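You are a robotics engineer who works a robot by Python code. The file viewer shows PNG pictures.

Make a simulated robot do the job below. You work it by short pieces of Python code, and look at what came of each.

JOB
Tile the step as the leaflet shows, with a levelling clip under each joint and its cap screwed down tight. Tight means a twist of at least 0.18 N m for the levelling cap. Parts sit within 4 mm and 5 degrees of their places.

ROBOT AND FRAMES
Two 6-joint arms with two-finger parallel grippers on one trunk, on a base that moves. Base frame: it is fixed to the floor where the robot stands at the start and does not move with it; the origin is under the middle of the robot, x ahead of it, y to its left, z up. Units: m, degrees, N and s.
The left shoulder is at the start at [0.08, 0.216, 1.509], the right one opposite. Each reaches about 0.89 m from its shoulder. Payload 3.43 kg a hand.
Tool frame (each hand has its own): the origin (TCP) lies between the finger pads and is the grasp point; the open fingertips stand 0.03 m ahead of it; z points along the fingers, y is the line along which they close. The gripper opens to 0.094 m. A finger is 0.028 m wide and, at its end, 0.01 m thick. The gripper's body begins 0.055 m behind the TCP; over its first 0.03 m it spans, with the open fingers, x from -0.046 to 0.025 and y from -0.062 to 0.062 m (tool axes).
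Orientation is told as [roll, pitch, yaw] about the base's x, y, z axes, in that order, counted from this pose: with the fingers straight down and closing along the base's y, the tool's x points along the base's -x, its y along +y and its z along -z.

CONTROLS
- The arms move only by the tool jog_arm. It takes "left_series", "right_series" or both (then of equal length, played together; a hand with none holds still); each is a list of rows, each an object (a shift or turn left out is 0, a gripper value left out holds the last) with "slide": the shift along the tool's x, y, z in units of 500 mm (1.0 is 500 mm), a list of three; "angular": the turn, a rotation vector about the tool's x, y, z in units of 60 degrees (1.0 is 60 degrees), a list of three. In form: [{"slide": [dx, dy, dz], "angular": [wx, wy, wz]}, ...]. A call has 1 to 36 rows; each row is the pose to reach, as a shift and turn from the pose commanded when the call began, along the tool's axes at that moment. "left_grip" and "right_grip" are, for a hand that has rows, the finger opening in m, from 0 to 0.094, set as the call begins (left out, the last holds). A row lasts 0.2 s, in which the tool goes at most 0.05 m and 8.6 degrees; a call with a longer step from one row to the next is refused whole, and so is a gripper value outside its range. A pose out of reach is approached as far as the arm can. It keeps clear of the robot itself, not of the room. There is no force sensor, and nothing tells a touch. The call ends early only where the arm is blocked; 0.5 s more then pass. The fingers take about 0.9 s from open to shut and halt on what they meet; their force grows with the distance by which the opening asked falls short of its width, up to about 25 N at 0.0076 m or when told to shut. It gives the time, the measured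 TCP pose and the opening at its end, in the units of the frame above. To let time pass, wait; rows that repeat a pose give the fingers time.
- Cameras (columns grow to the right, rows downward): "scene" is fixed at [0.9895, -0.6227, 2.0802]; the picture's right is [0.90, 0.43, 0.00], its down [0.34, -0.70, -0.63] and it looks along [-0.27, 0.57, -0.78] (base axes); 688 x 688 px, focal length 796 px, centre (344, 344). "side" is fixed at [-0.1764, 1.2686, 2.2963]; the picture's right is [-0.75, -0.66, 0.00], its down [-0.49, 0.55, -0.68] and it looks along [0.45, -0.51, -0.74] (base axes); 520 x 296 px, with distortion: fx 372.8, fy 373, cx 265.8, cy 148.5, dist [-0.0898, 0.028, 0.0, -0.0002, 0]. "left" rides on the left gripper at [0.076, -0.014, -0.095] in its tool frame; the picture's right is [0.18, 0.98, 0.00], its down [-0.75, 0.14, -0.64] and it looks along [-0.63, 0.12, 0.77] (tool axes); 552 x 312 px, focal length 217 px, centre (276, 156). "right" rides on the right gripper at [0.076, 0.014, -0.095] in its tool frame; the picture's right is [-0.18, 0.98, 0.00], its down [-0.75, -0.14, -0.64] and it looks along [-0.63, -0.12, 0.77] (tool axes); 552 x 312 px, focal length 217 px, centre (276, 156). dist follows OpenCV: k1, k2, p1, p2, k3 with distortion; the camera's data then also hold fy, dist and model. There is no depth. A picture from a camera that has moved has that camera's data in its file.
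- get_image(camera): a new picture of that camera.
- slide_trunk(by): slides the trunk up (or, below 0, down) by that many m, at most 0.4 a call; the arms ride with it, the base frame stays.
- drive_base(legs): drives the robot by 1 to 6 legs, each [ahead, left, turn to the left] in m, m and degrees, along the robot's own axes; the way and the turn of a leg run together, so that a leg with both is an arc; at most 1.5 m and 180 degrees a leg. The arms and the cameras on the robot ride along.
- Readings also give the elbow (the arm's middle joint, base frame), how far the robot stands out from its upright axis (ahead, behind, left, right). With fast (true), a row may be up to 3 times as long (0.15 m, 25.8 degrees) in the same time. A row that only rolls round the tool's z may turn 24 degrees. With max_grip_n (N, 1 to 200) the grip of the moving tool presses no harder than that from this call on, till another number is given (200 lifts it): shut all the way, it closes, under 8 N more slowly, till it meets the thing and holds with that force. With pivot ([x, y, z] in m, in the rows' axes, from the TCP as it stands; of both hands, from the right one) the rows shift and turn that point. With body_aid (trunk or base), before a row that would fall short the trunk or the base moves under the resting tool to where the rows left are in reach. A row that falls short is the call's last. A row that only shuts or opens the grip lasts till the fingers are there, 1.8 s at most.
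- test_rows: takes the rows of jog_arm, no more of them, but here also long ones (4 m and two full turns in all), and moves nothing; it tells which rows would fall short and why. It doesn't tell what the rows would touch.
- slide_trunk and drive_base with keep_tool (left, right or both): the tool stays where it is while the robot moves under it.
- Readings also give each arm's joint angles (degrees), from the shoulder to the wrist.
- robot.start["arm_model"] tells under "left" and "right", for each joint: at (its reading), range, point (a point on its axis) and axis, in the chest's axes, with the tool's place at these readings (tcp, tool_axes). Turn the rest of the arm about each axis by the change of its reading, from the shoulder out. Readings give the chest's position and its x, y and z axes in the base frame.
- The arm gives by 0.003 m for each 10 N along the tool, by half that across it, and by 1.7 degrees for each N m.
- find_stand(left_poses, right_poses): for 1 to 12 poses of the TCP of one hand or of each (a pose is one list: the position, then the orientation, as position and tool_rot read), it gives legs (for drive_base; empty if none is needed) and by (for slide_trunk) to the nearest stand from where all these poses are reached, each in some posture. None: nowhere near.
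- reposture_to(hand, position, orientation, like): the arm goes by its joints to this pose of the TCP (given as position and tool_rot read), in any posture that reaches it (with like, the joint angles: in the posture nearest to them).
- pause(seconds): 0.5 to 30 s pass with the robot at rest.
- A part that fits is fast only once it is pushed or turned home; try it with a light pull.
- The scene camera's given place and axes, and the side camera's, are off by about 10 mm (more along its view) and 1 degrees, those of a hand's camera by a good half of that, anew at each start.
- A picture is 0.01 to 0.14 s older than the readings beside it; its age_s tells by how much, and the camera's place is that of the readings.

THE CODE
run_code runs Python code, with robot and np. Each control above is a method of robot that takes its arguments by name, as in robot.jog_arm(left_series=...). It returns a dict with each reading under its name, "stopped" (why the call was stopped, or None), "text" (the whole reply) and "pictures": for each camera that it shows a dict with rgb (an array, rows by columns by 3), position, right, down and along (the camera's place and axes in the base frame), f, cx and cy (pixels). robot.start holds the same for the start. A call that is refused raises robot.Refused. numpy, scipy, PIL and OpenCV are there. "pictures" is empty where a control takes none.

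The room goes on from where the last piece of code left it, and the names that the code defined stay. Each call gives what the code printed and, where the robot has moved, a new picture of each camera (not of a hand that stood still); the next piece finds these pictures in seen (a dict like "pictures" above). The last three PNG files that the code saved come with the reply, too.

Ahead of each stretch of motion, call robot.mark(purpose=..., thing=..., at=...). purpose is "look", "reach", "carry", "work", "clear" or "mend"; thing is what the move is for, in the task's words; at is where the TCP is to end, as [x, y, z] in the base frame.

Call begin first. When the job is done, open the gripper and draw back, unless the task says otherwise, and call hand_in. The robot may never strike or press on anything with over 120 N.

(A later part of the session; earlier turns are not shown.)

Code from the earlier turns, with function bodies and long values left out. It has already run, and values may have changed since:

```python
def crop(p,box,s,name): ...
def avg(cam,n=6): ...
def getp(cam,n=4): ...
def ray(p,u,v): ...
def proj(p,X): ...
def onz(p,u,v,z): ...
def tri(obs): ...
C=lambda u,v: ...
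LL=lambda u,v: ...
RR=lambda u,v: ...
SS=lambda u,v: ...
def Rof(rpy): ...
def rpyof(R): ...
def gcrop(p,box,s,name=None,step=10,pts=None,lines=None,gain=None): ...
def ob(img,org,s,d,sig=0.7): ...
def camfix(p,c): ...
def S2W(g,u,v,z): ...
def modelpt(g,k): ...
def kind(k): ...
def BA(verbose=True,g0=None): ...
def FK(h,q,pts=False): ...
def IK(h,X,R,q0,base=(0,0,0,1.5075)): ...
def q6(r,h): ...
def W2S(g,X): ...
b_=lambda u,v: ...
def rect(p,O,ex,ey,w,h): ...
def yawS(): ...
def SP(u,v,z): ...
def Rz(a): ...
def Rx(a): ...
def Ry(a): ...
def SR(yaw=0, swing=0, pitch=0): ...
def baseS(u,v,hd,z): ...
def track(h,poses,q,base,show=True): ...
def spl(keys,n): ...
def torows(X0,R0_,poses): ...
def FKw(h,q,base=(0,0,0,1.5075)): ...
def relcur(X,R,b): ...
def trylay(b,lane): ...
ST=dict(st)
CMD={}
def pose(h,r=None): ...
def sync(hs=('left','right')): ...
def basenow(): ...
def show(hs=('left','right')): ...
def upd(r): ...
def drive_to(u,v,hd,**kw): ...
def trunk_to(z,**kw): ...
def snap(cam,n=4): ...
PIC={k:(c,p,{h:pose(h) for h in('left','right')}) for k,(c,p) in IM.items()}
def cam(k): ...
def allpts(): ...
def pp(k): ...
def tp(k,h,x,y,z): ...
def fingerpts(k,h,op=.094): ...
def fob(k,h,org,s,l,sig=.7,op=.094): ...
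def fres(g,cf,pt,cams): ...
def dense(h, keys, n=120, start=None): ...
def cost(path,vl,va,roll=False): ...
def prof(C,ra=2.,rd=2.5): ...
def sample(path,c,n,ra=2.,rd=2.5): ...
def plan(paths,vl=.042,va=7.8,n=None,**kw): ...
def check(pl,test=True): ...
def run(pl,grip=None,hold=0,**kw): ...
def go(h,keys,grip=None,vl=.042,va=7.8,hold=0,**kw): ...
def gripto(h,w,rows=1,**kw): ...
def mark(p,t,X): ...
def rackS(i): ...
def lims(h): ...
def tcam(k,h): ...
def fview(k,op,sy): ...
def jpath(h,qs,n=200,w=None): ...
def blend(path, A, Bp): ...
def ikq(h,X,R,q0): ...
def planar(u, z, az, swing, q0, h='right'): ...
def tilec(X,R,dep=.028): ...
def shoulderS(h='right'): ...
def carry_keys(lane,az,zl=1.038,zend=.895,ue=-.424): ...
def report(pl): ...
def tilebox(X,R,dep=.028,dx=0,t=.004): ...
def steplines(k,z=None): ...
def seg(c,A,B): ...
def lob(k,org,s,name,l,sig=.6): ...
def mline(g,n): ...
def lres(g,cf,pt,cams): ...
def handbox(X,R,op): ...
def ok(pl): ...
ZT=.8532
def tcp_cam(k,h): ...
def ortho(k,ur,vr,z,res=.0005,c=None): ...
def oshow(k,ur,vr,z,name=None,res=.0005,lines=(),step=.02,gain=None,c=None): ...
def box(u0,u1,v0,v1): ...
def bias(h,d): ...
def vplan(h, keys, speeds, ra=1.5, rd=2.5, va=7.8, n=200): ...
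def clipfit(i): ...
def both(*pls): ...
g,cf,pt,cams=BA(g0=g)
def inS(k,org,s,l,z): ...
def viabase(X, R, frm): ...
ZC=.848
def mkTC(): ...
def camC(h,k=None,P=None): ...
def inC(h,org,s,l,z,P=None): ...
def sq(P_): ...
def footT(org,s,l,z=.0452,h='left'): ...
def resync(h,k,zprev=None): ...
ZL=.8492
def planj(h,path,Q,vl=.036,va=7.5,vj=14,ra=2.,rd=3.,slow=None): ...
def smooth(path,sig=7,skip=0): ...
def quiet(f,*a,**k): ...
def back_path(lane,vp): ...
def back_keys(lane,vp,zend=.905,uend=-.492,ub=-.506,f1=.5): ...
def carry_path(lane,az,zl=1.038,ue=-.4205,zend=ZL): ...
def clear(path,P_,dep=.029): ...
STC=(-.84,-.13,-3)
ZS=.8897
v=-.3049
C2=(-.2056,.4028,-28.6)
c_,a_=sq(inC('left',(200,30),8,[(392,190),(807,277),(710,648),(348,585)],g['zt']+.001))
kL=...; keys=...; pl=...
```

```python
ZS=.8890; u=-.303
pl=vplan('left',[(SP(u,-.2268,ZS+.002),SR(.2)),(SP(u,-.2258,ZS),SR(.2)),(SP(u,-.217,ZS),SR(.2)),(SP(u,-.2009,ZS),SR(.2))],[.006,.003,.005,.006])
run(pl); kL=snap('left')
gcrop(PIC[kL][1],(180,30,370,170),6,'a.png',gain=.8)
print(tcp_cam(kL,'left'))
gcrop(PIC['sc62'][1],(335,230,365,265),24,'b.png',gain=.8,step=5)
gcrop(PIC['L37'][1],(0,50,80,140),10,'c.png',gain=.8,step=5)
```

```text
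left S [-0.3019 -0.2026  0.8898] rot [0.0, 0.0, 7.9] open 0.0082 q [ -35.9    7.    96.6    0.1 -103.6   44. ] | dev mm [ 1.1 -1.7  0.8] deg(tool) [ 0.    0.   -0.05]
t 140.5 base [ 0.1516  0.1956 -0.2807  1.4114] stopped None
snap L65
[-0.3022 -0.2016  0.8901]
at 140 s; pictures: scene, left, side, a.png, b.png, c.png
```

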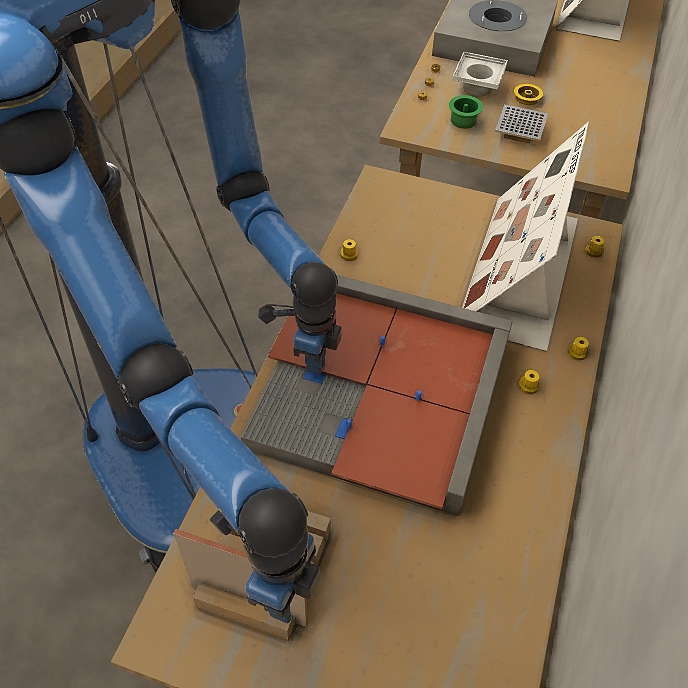

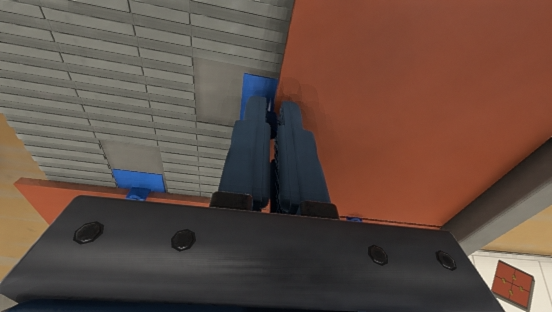

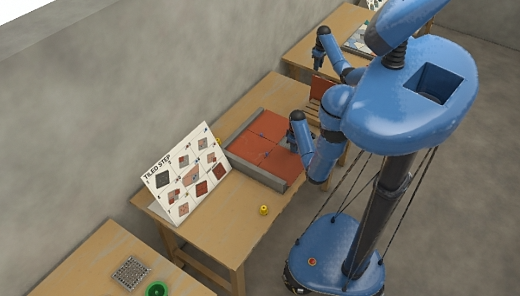

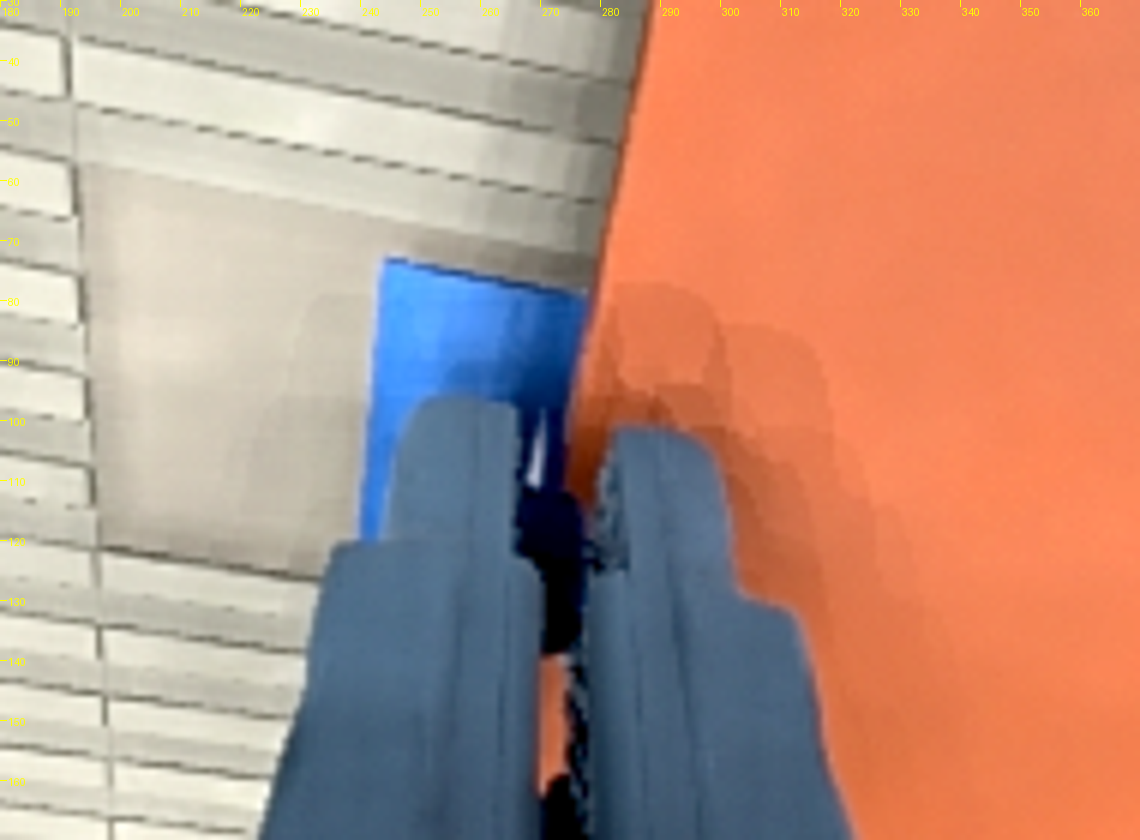

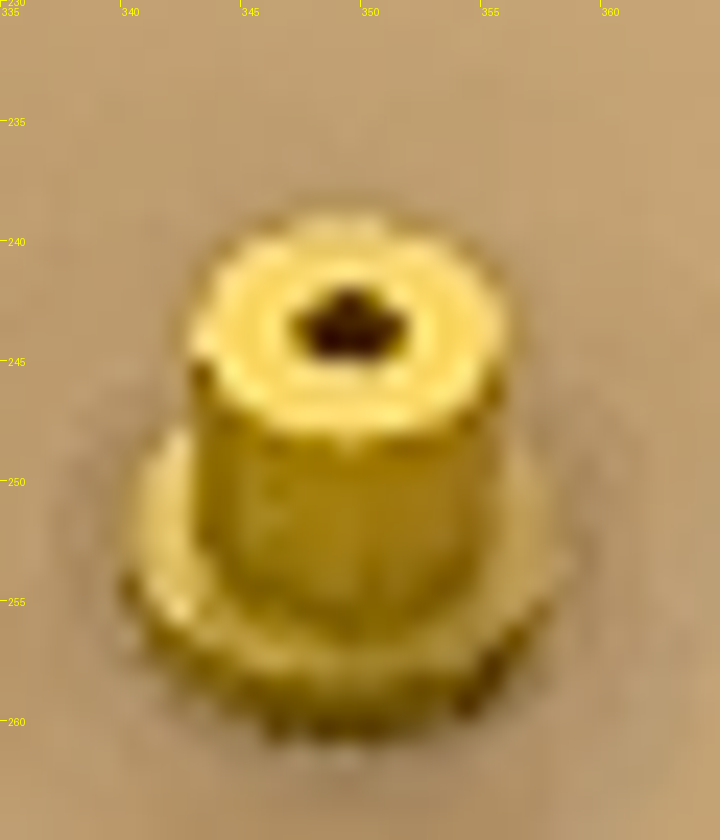

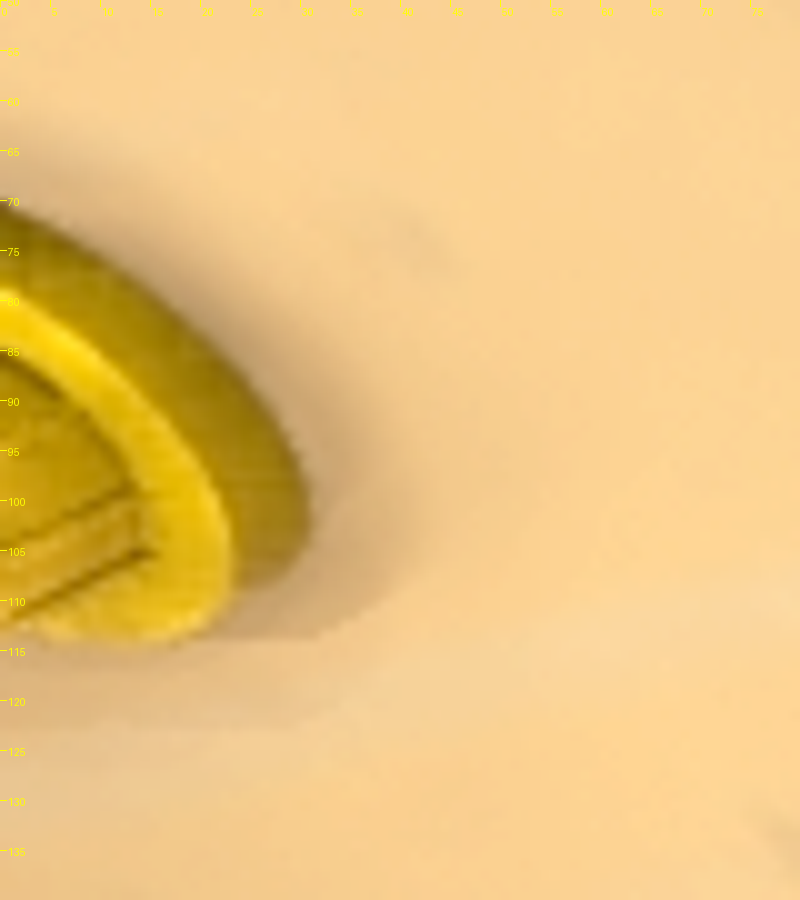

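```python
capA=W2S(g,pt['capA']);print(capA)
mark('clear','fourth levelling clip',SP(-.3,-.2,.93))
gripto('left',.03)
Xp,Rp=viabase(SP(capA[0],capA[1],.897),SR(),STC);print(W2S(g,Xp))
keys=[(SP(-.303,-.201,.912),SR()),(SP(-.28,-.14,.932),SR(-1)),(SP(-.215,.04,.93),SR(-4)),(Xp,Rp)]
pl=vplan('left',keys,[.02,.04,.046,.03]); check(pl,False)
if ok(pl):
    run(pl,{'left':.055})
    mark('reach','fourth tile',SP(-.252,-.652,.985))
    drive_to(*STC); show(); kR=snap('right');kL=snap('left');kS=snap('scene',8)
    resync('right',kR,1.0595); resync('left',kL,.897)
    gcrop(PIC[kR][1],(150,0,400,230),4,'a.png',pts=proj(camC('right'),np.array([modelpt(g,'T4_ft')])),gain=.8)
    gcrop(PIC[kL][1],(200,30,350,140),8,'b.png',gain=.8,pts=pp(kL))
    oshow(kS,(-.42,-.14),(-.42,-.14),ZT,'c.png',res=.0003)
```

```text
[-0.358   0.1629  0.8359]
left S [-0.3018 -0.2003  0.8887] rot [0.0, 0.0, 7.9] open 0.0302 q [ -35.8    6.7   96.6    0.1 -103.3   43.9] | dev mm [ 1.2  0.6 -0.3] deg(tool) [ 0.    0.   -0.05]
t 141.2 base [ 0.1516  0.1966 -0.2693  1.4113] stopped None
[-0.1921  0.1225  0.897 ]
left 13 rows  err 0.0 maxstep [7. 1. 4. 0. 3. 7.] min [ -36.    3.   97.    0. -112.  -12.] max [  15.    7.  109.    0. -105.   44.]
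   end q [  15.    7.   97.    0. -105.  -12.]
left S [-0.1902  0.1222  0.8956] rot [-0.1, 0.3, 3.0] open 0.055 q [  15.     7.6   96.9    0.1 -104.7  -11.7] | dev mm [ 1.9 -0.3 -1.4] deg(tool) [ 0.1   0.3  -0.27]
t 144.2 base [ 0.1515  0.1964 -0.2807  1.4113] stopped None
wanted [0.0105 0.1757 4.6525] leg [-0.1417 -0.0154] 4.933287955681756
left S [-0.3581  0.1628  0.8968] rot [0.0, 0.1, 8.0] open 0.055 q [  14.9    7.6   97.     0.  -104.7  -11.7] | dev mm [0. 0. 0.] deg(tool) [0. 0. 0.]
right S [-0.2529 -0.6549  1.0599] rot [0.0, -2.0, 7.6] open 0.0304 q [  27.7   46.    64.9    1.1 -109.2  -30.3] | dev mm [0. 0. 0.] deg(tool) [0. 0. 0.]
t 146.2 base [0.0098 0.175  4.6461 1.4115] stopped None
snap R66
snap L67
snap sc68
resync [-0.2529 -0.6549  1.0599] [-0.252  -0.6543  1.0604] [-0.2525 -0.6546  1.0598]
resync [-0.3581  0.1628  0.8968] [-0.3584  0.1636  0.8971] [-0.3583  0.1632  0.897 ]
at 146 s; pictures: scene, right, left, side, a.png, b.png, c.png
```

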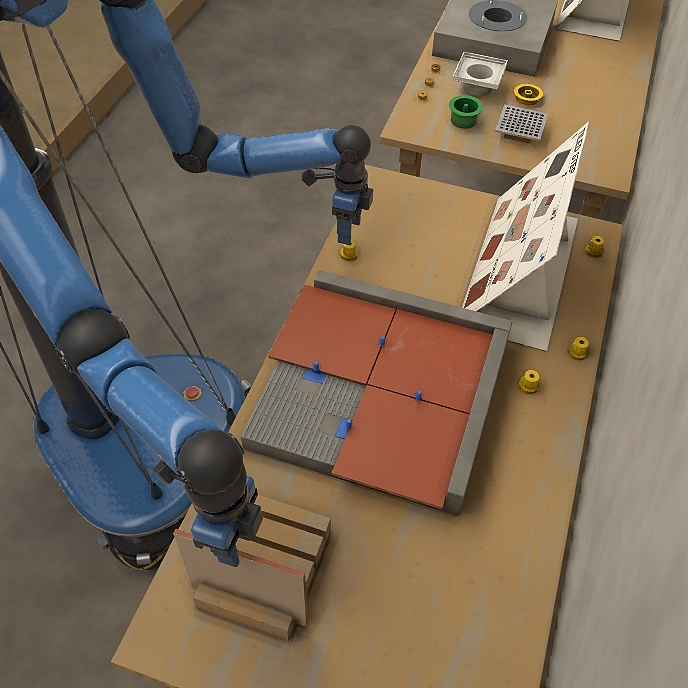

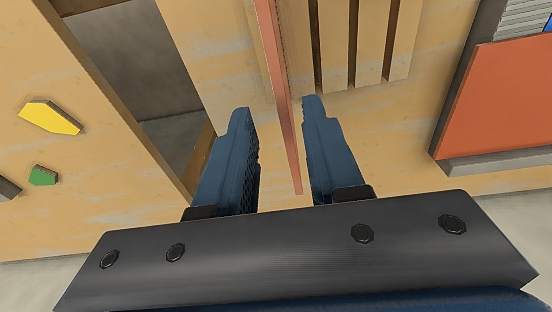

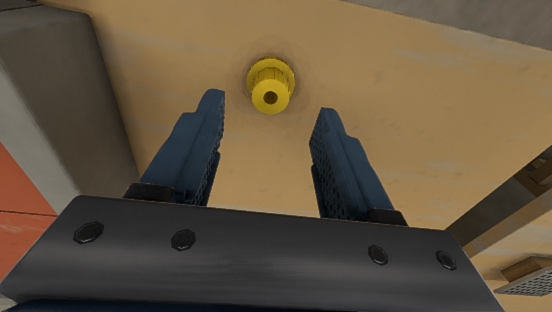

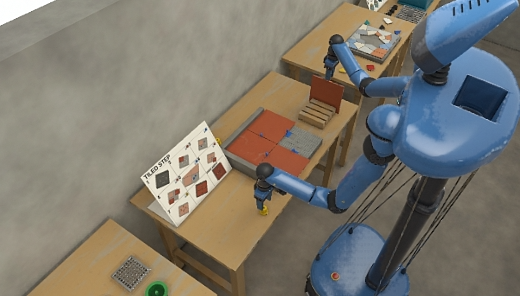

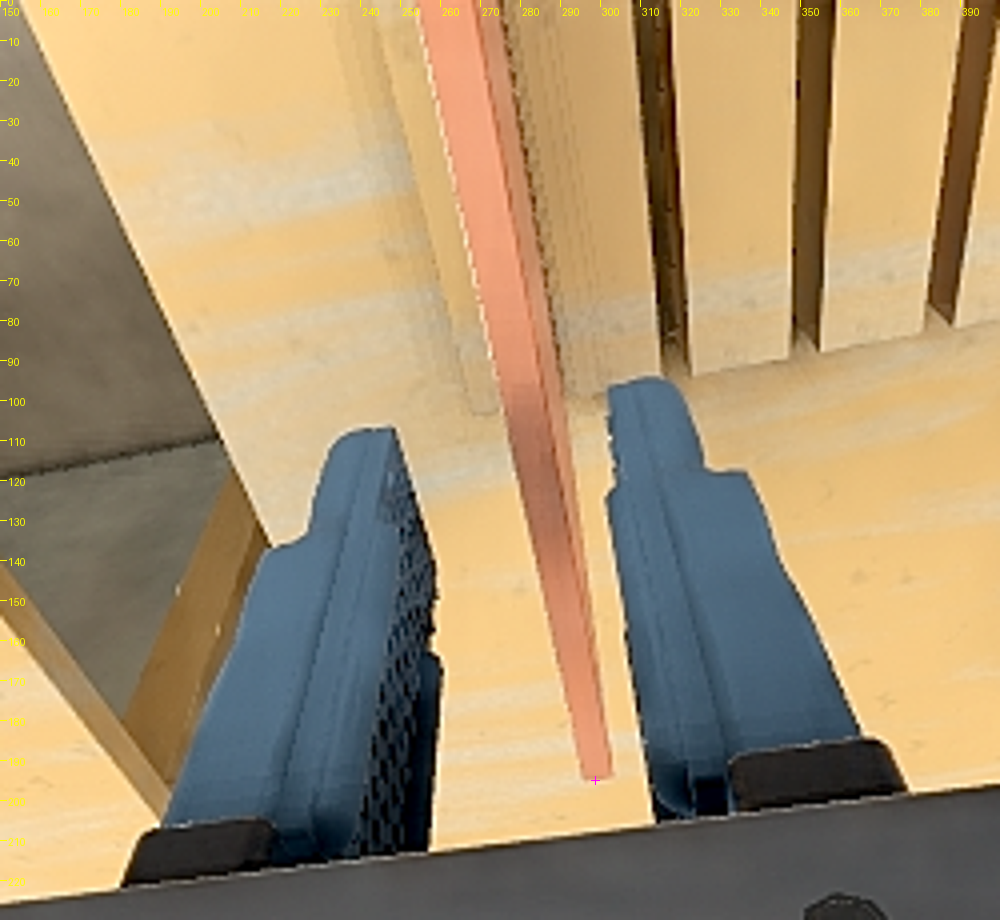

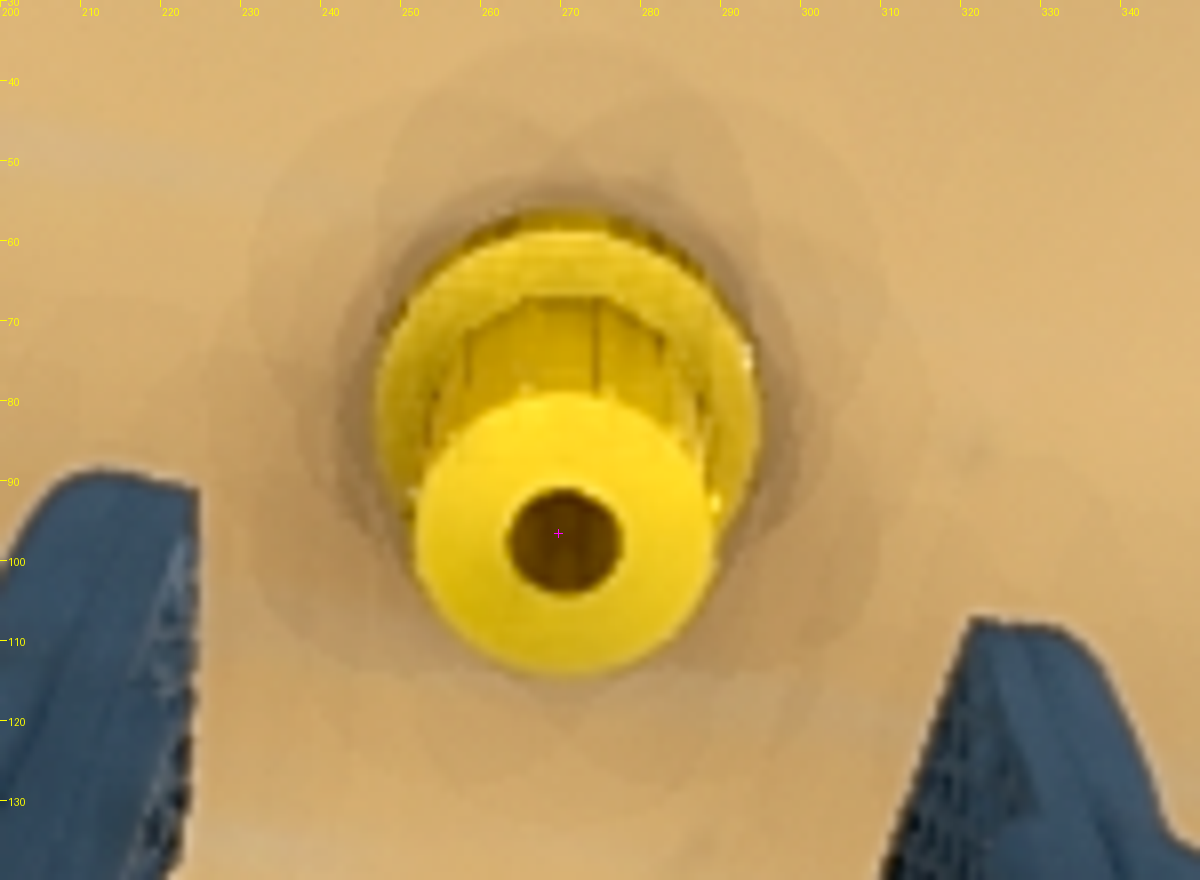

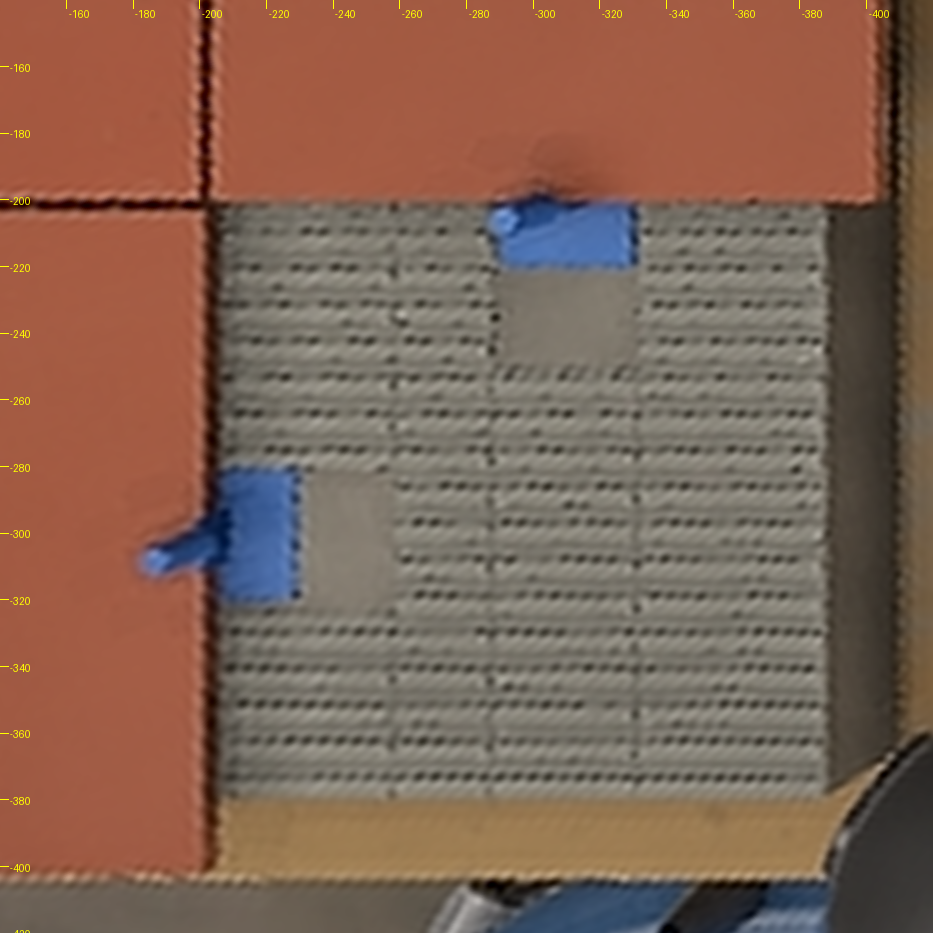

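```python
e=inC('right',(150,0),4,[(420,0),(476,0),(581,780),(612,776)],1.013); print(e)
uc=e[2:,0].mean()-.0997; vc=(e[:2,1].mean()*.6+e[2:,1].mean()*.4); print(uc,vc)
zt=g['zt']
def circfit(P_):
    A=np.c_[2*P_[:,:2],np.ones(len(P_))]; s=np.linalg.lstsq(A,(P_[:,:2]**2).sum(1),rcond=None)[0]
    return s[:2],np.sqrt(s[2]+s[0]**2+s[1]**2)
top=[(416,530),(566,391),(717,535),(570,677),(458,640),(680,630),(460,432),(672,430)]
hole=[(507,541),(565,489),(623,541),(566,595)]
fl=[(376,410),(565,230),(760,415),(430,287),(700,285)]
flb=[(565,208),(480,228),(650,228),(420,280),(710,282)]
for z in(.030,.032,.034): print('top',z,circfit(inC('left',(200,30),8,top,zt+z)),circfit(inC('left',(200,30),8,hole,zt+z)))
for z in(.004,.006,.008): print('flange',z,circfit(inC('left',(200,30),8,fl,zt+z)))
print('flange bottom',circfit(inC('left',(200,30),8,flb,zt)))
print(tri([(camC('left'),200+565/8,30+541/8),(cams['sc0'],335+350/24,230+325/24)])[0])
```

```text
[[-0.3155 -0.6549  1.013 ]
 [-0.3141 -0.6479  1.013 ]
 [-0.1536 -0.6564  1.013 ]
 [-0.1536 -0.6486  1.013 ]]
-0.2532926943031215 -0.6518801592245059
top 0.03 (array([-0.3561,  0.1643]), 0.014418905241086232) (array([-0.3561,  0.1642]), 0.005421672037651304)
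top 0.032 (array([-0.357 ,  0.1641]), 0.014231618360172763) (array([-0.357,  0.164]), 0.005351250044565703)
top 0.034 (array([-0.3579,  0.164 ]), 0.014044331479275102) (array([-0.3579,  0.1639]), 0.005280828051472684)
flange 0.004 (array([-0.3564,  0.1643]), 0.02030340055201148)
flange 0.006 (array([-0.3572,  0.1642]), 0.02007777797085851)
flange 0.008 (array([-0.358 ,  0.1641]), 0.019852155389715444)
flange bottom (array([-0.3586,  0.1637]), 0.019105310665973103)
[0.4491 0.531  0.8356]
at 146 s; pictures: none, as the robot has not moved
```

```python
ZG=.8415
pr=vplan('right',[(SP(-.2527,vc,1.04),SR()),(SP(-.2527,vc,.985),SR())],[.02,.022])
pll=vplan('left',[(SP(-.3575,.164,.875),SR()),(SP(-.3575,.164,ZG),SR())],[.015,.013])
pl=both(pr,pll); check(pl,False)
if ok(pl):
    run(pl,{'right':.027,'left':.046})
    gripto('right',0)
    mark('reach','first levelling cap',CMD['left'][0])
    gripto('left',0,max_grip_n=16)
    kR=snap('right');kL=snap('left'); print(tcp_cam(kR,'right'),tcp_cam(kL,'left'))
    gcrop(PIC[kL][1],(200,50,350,190),7,'b.png',gain=.8)
```

```text
right 7 rows  err 0.0 maxstep [0. 1. 3. 1. 3. 0.] min [  27.   45.   54.   -0. -109.  -30.] max [ 27.  46.  64.   1. -98. -30.]
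   end q [ 27.  45.  54.  -0. -98. -30.]
left 7 rows  err 0.0 maxstep [0. 0. 2. 0. 2. 0.] min [  15.    7.   88.   -0. -104.  -12.] max [ 15.   7.  97.   0. -95. -12.]
   end q [ 15.   7.  88.   0. -95. -12.]
right S [-0.2526 -0.6509  0.9845] rot [0.1, 0.2, 7.6] open 0.0273 q [ 27.1  44.6  53.9   0.  -98.6 -30.1] | dev mm [ 0.1  1.  -0.5] deg(tool) [-0.1   0.2   0.05]
left S [-0.3556  0.163   0.8403] rot [-0.1, 0.3, 7.5] open 0.046 q [ 14.9   7.3  87.3   0.  -94.8 -12.2] | dev mm [ 1.9 -1.  -1.2] deg(tool) [0.1  0.3  0.15]
t 147.8 base [0.0111 0.1751 4.6518 1.4126] stopped None
right S [-0.2523 -0.6511  0.984 ] rot [0.1, 0.2, 7.6] open 0.0123 q [ 27.1  44.7  53.7  -0.1 -98.4 -30. ] | dev mm [ 0.4  0.8 -1. ] deg(tool) [-0.1   0.2   0.05]
t 148.5 base [0.0112 0.175  4.6518 1.4126] stopped None
left S [-0.356   0.1628  0.8404] rot [0.0, 0.4, 7.5] open 0.0256 q [ 14.9   7.3  87.3   0.  -94.9 -12.2] | dev mm [ 1.5 -1.2 -1.1] deg(tool) [-0.    0.4   0.15]
t 150.1 base [0.0111 0.1749 4.6575 1.4127] stopped None
snap R69
snap L70
[-0.2516 -0.651   0.9841] [-0.3576  0.1637  0.8395]
at 150 s; pictures: scene, right, left, side, b.png
```

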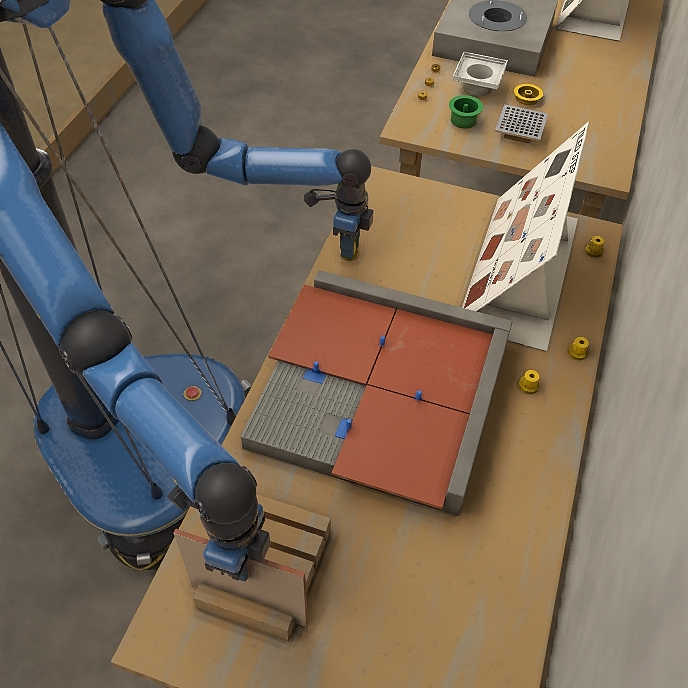

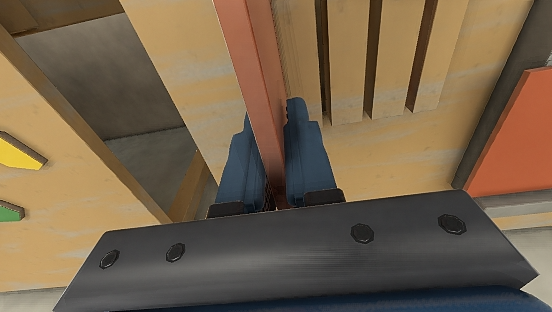

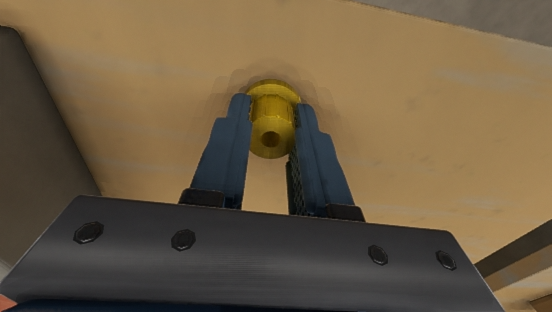

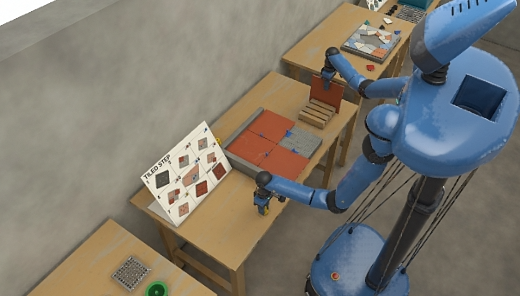

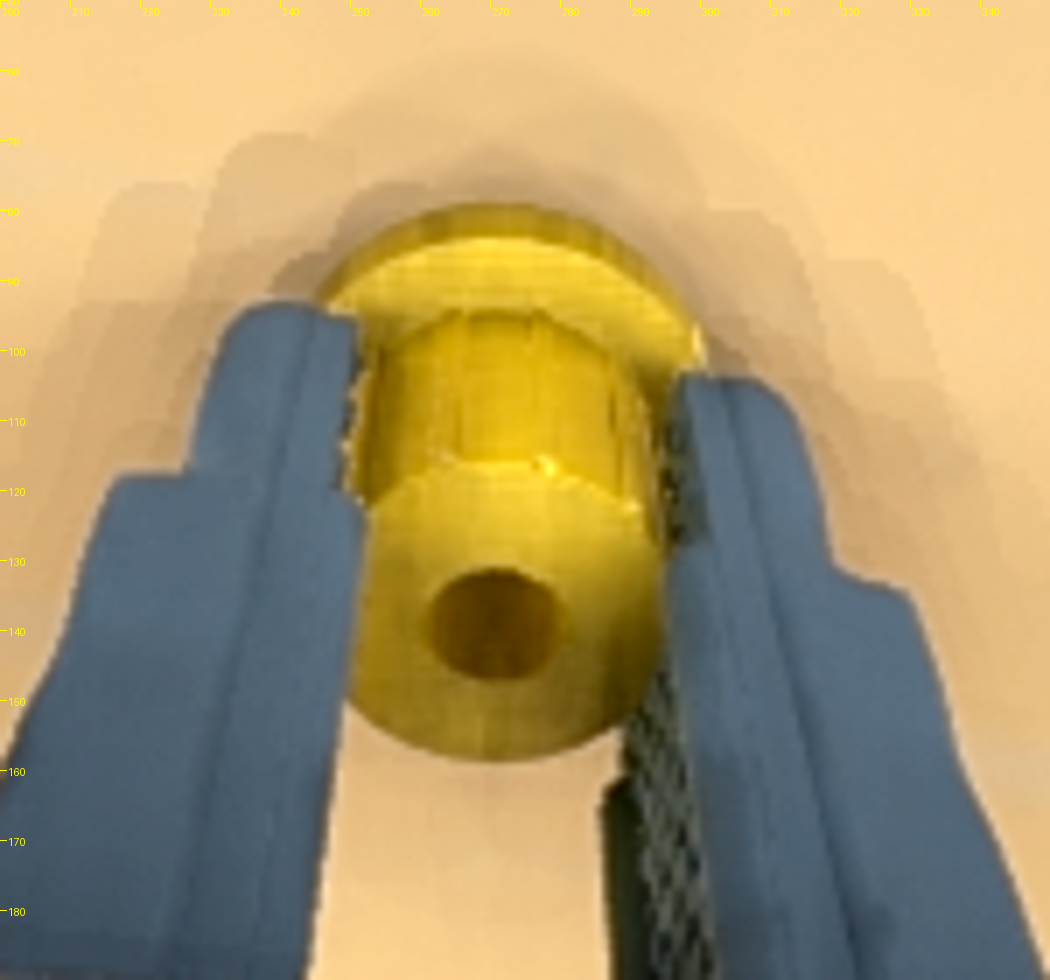

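```python
bias('right',(.5,.8,-.7)); bias('left',(1.,-.7,-1.3))
path,Q=carry_path(-.3135,1)
print([round(clear(path,p),4) for p in[(-.303,-.2015,.875),(-.303,-.2015,.86),(-.2015,-.304,.875),(-.2,-.3,.853),(-.2,-.40,.853),(-.4,-.2,.853)]])
pl=planj('right',path,Q,vl=.038,va=7.8,vj=15,rd=2,slow=.007); report(pl); check(pl)
```

```text
IK miss 0.011631105357905267 [  20.   29.   91.   15. -114.   26.]
[0.0162, 0.0135, 0.0371, 0.0489, 0.0429, 0.0135]
[-0.252 -0.651  0.994] tors 0.00 zmin 0.822 vmin -0.651 vmax -0.651 umax -0.152
[-0.253 -0.65   1.021] tors 0.00 zmin 0.849 vmin -0.651 vmax -0.650 umax -0.153
[-0.255 -0.63   1.039] tors 0.00 zmin 0.867 vmin -0.640 vmax -0.616 umax -0.155
[-0.256 -0.606  1.039] tors 0.00 zmin 0.866 vmin -0.630 vmax -0.576 umax -0.158
[-0.257 -0.583  1.041] tors -0.02 zmin 0.867 vmin -0.620 vmax -0.536 umax -0.155
[-0.259 -0.559  1.042] tors -0.03 zmin 0.868 vmin -0.607 vmax -0.493 umax -0.154
[-0.264 -0.533  1.041] tors -0.02 zmin 0.870 vmin -0.593 vmax -0.450 umax -0.158
[-0.274 -0.509  1.04 ] tors -0.01 zmin 0.872 vmin -0.580 vmax -0.412 umax -0.169
[-0.283 -0.487  1.04 ] tors -0.01 zmin 0.873 vmin -0.567 vmax -0.383 umax -0.180
[-0.291 -0.466  1.041] tors -0.03 zmin 0.876 vmin -0.553 vmax -0.356 umax -0.186
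[-0.298 -0.443  1.043] tors -0.03 zmin 0.881 vmin -0.536 vmax -0.328 umax -0.191
[-0.309 -0.416  1.04 ] tors -0.00 zmin 0.886 vmin -0.513 vmax -0.295 umax -0.201
[-0.32  -0.388  1.035] tors 0.02 zmin 0.885 vmin -0.489 vmax -0.267 umax -0.213
[-0.329 -0.366  1.032] tors 0.01 zmin 0.889 vmin -0.468 vmax -0.253 umax -0.220
[-0.339 -0.35   1.029] tors 0.00 zmin 0.896 vmin -0.451 vmax -0.245 umax -0.225
[-0.354 -0.343  1.017] tors -0.00 zmin 0.898 vmin -0.444 vmax -0.241 umax -0.227
[-0.368 -0.343  1.   ] tors -0.00 zmin 0.897 vmin -0.444 vmax -0.241 umax -0.228
[-0.377 -0.344  0.992] tors -0.00 zmin 0.908 vmin -0.444 vmax -0.241 umax -0.225
[-0.384 -0.344  0.982] tors -0.00 zmin 0.918 vmin -0.444 vmax -0.241 umax -0.223
[-0.393 -0.344  0.964] tors -0.00 zmin 0.917 vmin -0.444 vmax -0.241 umax -0.226
[-0.399 -0.344  0.946] tors -0.00 zmin 0.920 vmin -0.444 vmax -0.241 umax -0.228
[-0.408 -0.341  0.92 ] tors -0.00 zmin 0.913 vmin -0.441 vmax -0.238 umax -0.235
[-0.415 -0.33   0.894] tors -0.00 zmin 0.893 vmin -0.430 vmax -0.229 umax -0.242
[-0.419 -0.319  0.871] tors 0.00 zmin 0.870 vmin -0.419 vmax -0.219 umax -0.246
[-0.42  -0.315  0.857] tors -0.00 zmin 0.857 vmin -0.416 vmax -0.215 umax -0.248
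[-0.42  -0.314  0.851] tors -0.00 zmin 0.851 vmin -0.414 vmax -0.214 umax -0.248
[-0.42  -0.313  0.849] tors 0.00 zmin 0.849 vmin -0.414 vmax -0.213 umax -0.249
right 27 rows  err 0.0 maxstep [ 5.  7. 10. 11. 15. 10.] min [ -17.  -28.   55.   -0. -114.  -30.] max [ 27.  45. 127.  24.  38.  90.]
   end q [-17. -20.  75.  24.  38.  71.]
every row is in reach
at 150 s; pictures: scene, side
```

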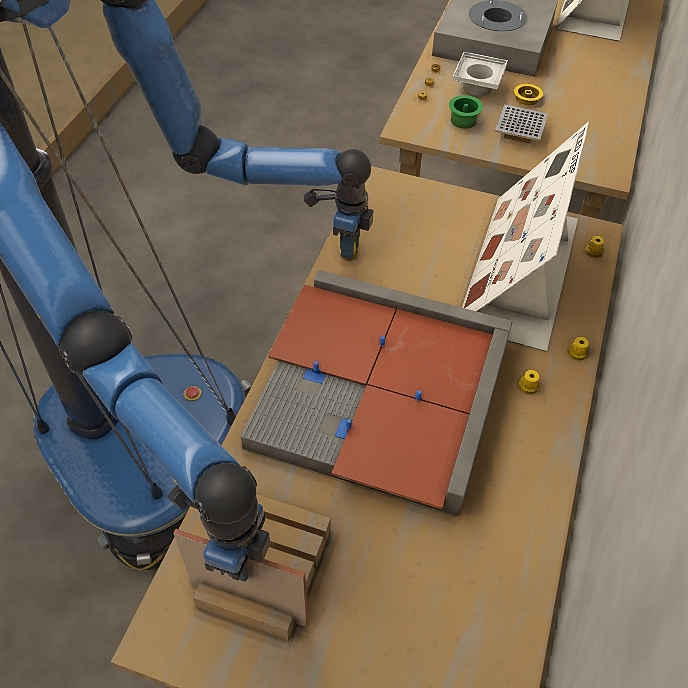

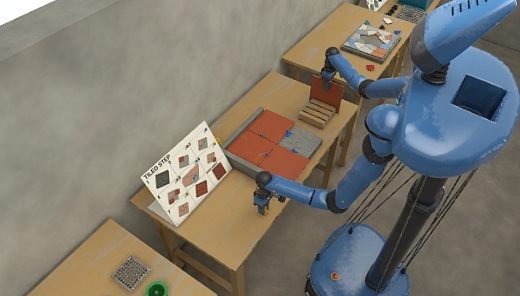

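```python
mark('carry','fourth tile',SP(-.4205,-.303,ZL))
run(pl); k=snap('right');k2=snap('scene',8); print(tcp_cam(k,'right'))
oshow(k2,(-.47,-.17),(-.44,-.17),ZT,'b.png',res=.00028,lines=[box(-.4495,-.2495,-.4135,-.2135)])
oshow(k2,(-.42,-.22),(-.24,-.17),ZT,'a.png',res=.0002,step=.01)
```

```text
right S [-0.4199 -0.3155  0.8504] rot [89.9, 0.1, -82.5] open 0.0124 q [-16.7 -20.4  76.3  23.8  36.4  70.4] | dev mm [ 0.6 -2.   1.2] deg(tool) [ 0.4  -0.15  0.1 ]
t 155.8 base [0.0114 0.1748 4.6518 1.4127] stopped None
snap R71
snap sc72
[-0.4173 -0.3132  0.8508]
at 156 s; pictures: scene, right, side, b.png, a.png
```

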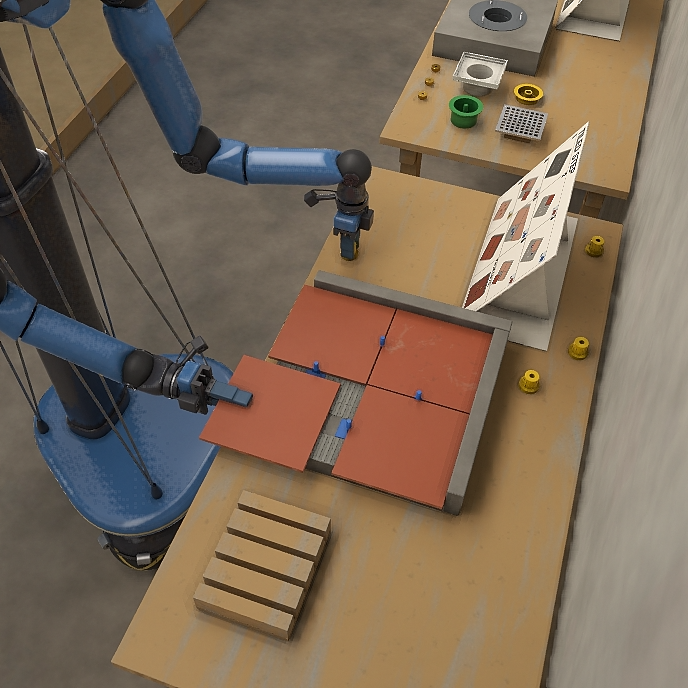

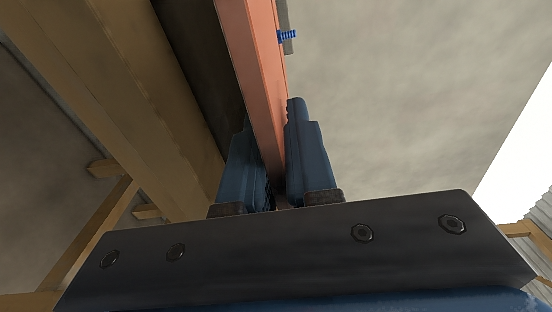

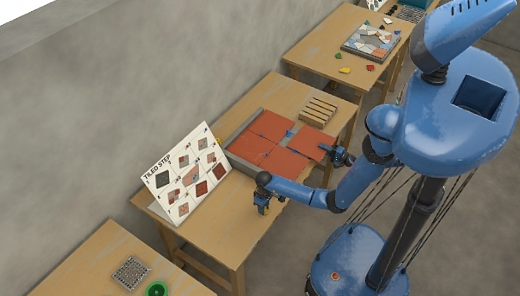

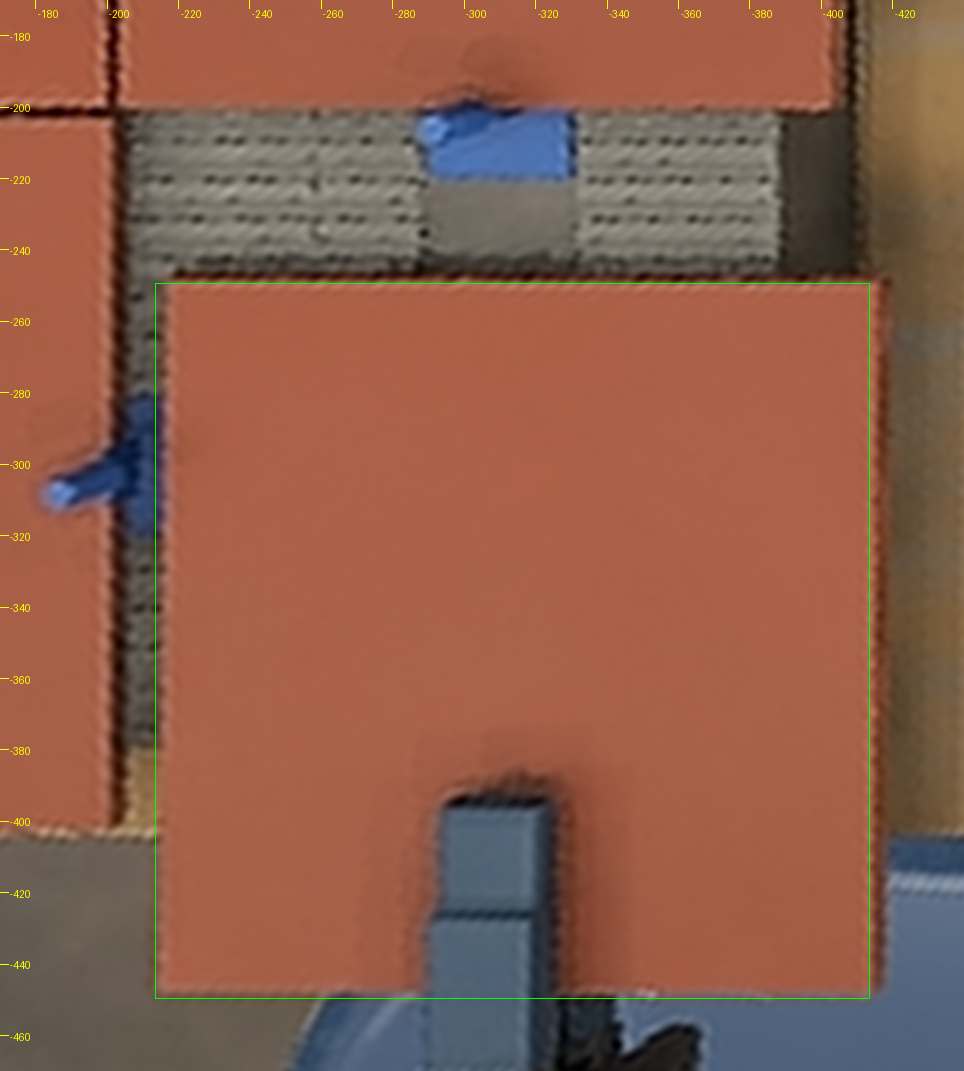

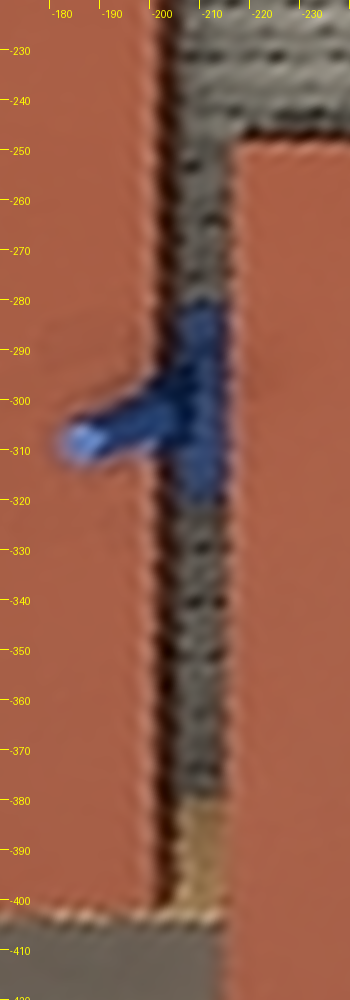

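```python
pl=vplan('right',[(SP(-.4205,-.310,ZL-.0007),SR(-89.8,90.3)),(SP(-.4205,-.3016,ZL-.0008),SR(-89.5,90.3))],[.005,.005])
run(pl); k=snap('right');k2=snap('scene',8); print(tcp_cam(k,'right'))
oshow(k2,(-.46,-.17),(-.24,-.17),ZT,'a.png',res=.00025,step=.01)
```

```text
right S [-0.4199 -0.3039  0.8486] rot [90.0, 0.0, -82.2] open 0.0123 q [-20.5 -19.8  75.6  29.   38.1  66.4] | dev mm [ 0.6 -2.3  0.2] deg(tool) [ 0.3  -0.35 -0.  ]
t 157.1 base [0.0112 0.1746 4.6461 1.4126] stopped None
snap R73
snap sc74
[-0.4174 -0.3029  0.8502]
at 157 s; pictures: scene, right, side, a.png
```

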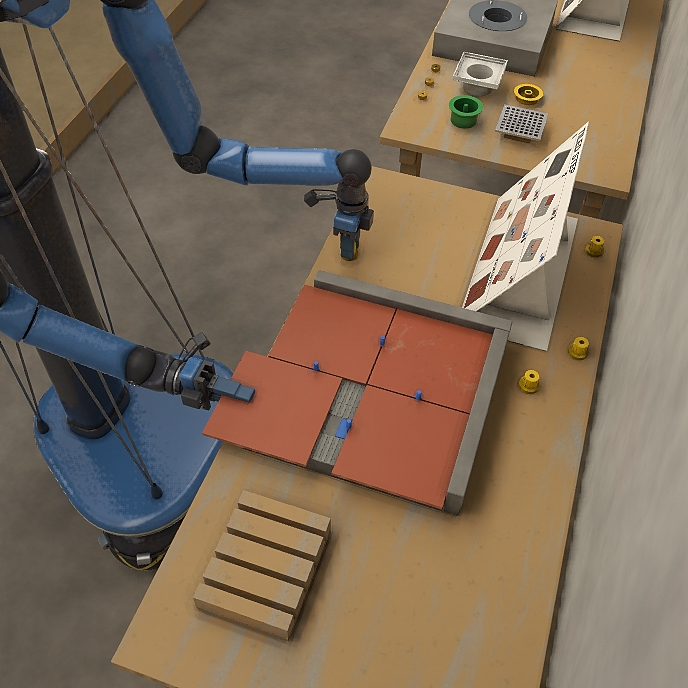

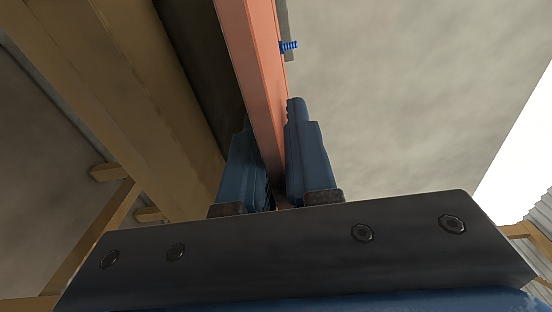

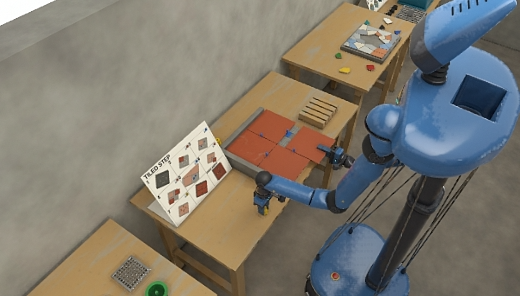

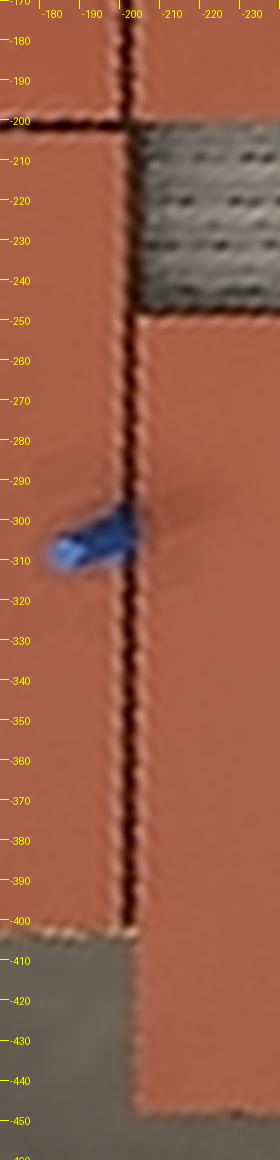

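```python
mark('clear','fourth tile',SP(-.492,-.304,.905))
gripto('right',.03)
pl=quiet(back_path,-.304,-.318); check(pl,False)
for X,R in pl['right'][:12]:
    f,b=handbox(X,R,.03); print(W2S(g,X).round(3),'finger umax %.3f zmin %.3f'%(f[:,0].max(),f[:,2].min()))
if ok(pl):
    mark('reach','fourth tile',SP(-.492,-.304,.905))
    run(pl); k=snap('right');k2=snap('scene',8);print(tcp_cam(k,'right'))
    oshow(k2,(-.47,-.17),(-.44,-.17),ZT,'b.png',res=.00028,lines=[box(-.4485,-.2485,-.4035,-.2035)])
```

```text
right S [-0.4194 -0.3014  0.849 ] rot [90.0, -0.1, -81.7] open 0.0305 q [-20.1 -19.8  75.5  27.7  37.8  67.4] | dev mm [1.1 0.2 0.6] deg(tool) [ 0.3   0.15 -0.1 ]
t 157.8 base [0.0108 0.1751 4.6632 1.4126] stopped None
right 22 rows  err 0.0 maxstep [ 7.  7.  9. 16. 15. 13.] min [ -23.  -39.   75.   -5. -107.    9.] max [ -1. -11. 125.  32.  41.  95.]
   end q [ -12.  -11.  118.    0. -107.    9.]
[-0.43  -0.303  0.848] finger umax -0.400 zmin 0.812
[-0.459 -0.31   0.846] finger umax -0.429 zmin 0.811
[-0.495 -0.315  0.85 ] finger umax -0.462 zmin 0.818
[-0.504 -0.315  0.856] finger umax -0.469 zmin 0.825
[-0.504 -0.317  0.863] finger umax -0.467 zmin 0.831
[-0.502 -0.317  0.872] finger umax -0.463 zmin 0.837
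[-0.505 -0.318  0.876] finger umax -0.465 zmin 0.839
[-0.507 -0.32   0.879] finger umax -0.467 zmin 0.840
[-0.505 -0.321  0.887] finger umax -0.464 zmin 0.848
[-0.504 -0.319  0.893] finger umax -0.463 zmin 0.854
[-0.506 -0.315  0.893] finger umax -0.466 zmin 0.855
[-0.508 -0.313  0.892] finger umax -0.469 zmin 0.854
right S [-0.4919 -0.3051  0.9068] rot [0.0, -0.2, 7.6] open 0.0305 q [ -12.3  -10.7  118.7   -0.1 -107.8    9.2] | dev mm [ 0.1 -1.1  1.8] deg(tool) [ 0.   -0.2   0.05]
t 162.5 base [0.0109 0.1751 4.6518 1.4126] stopped None
snap R75
snap sc76
[-0.4915 -0.3043  0.9062]
at 163 s; pictures: scene, right, side, b.png
```

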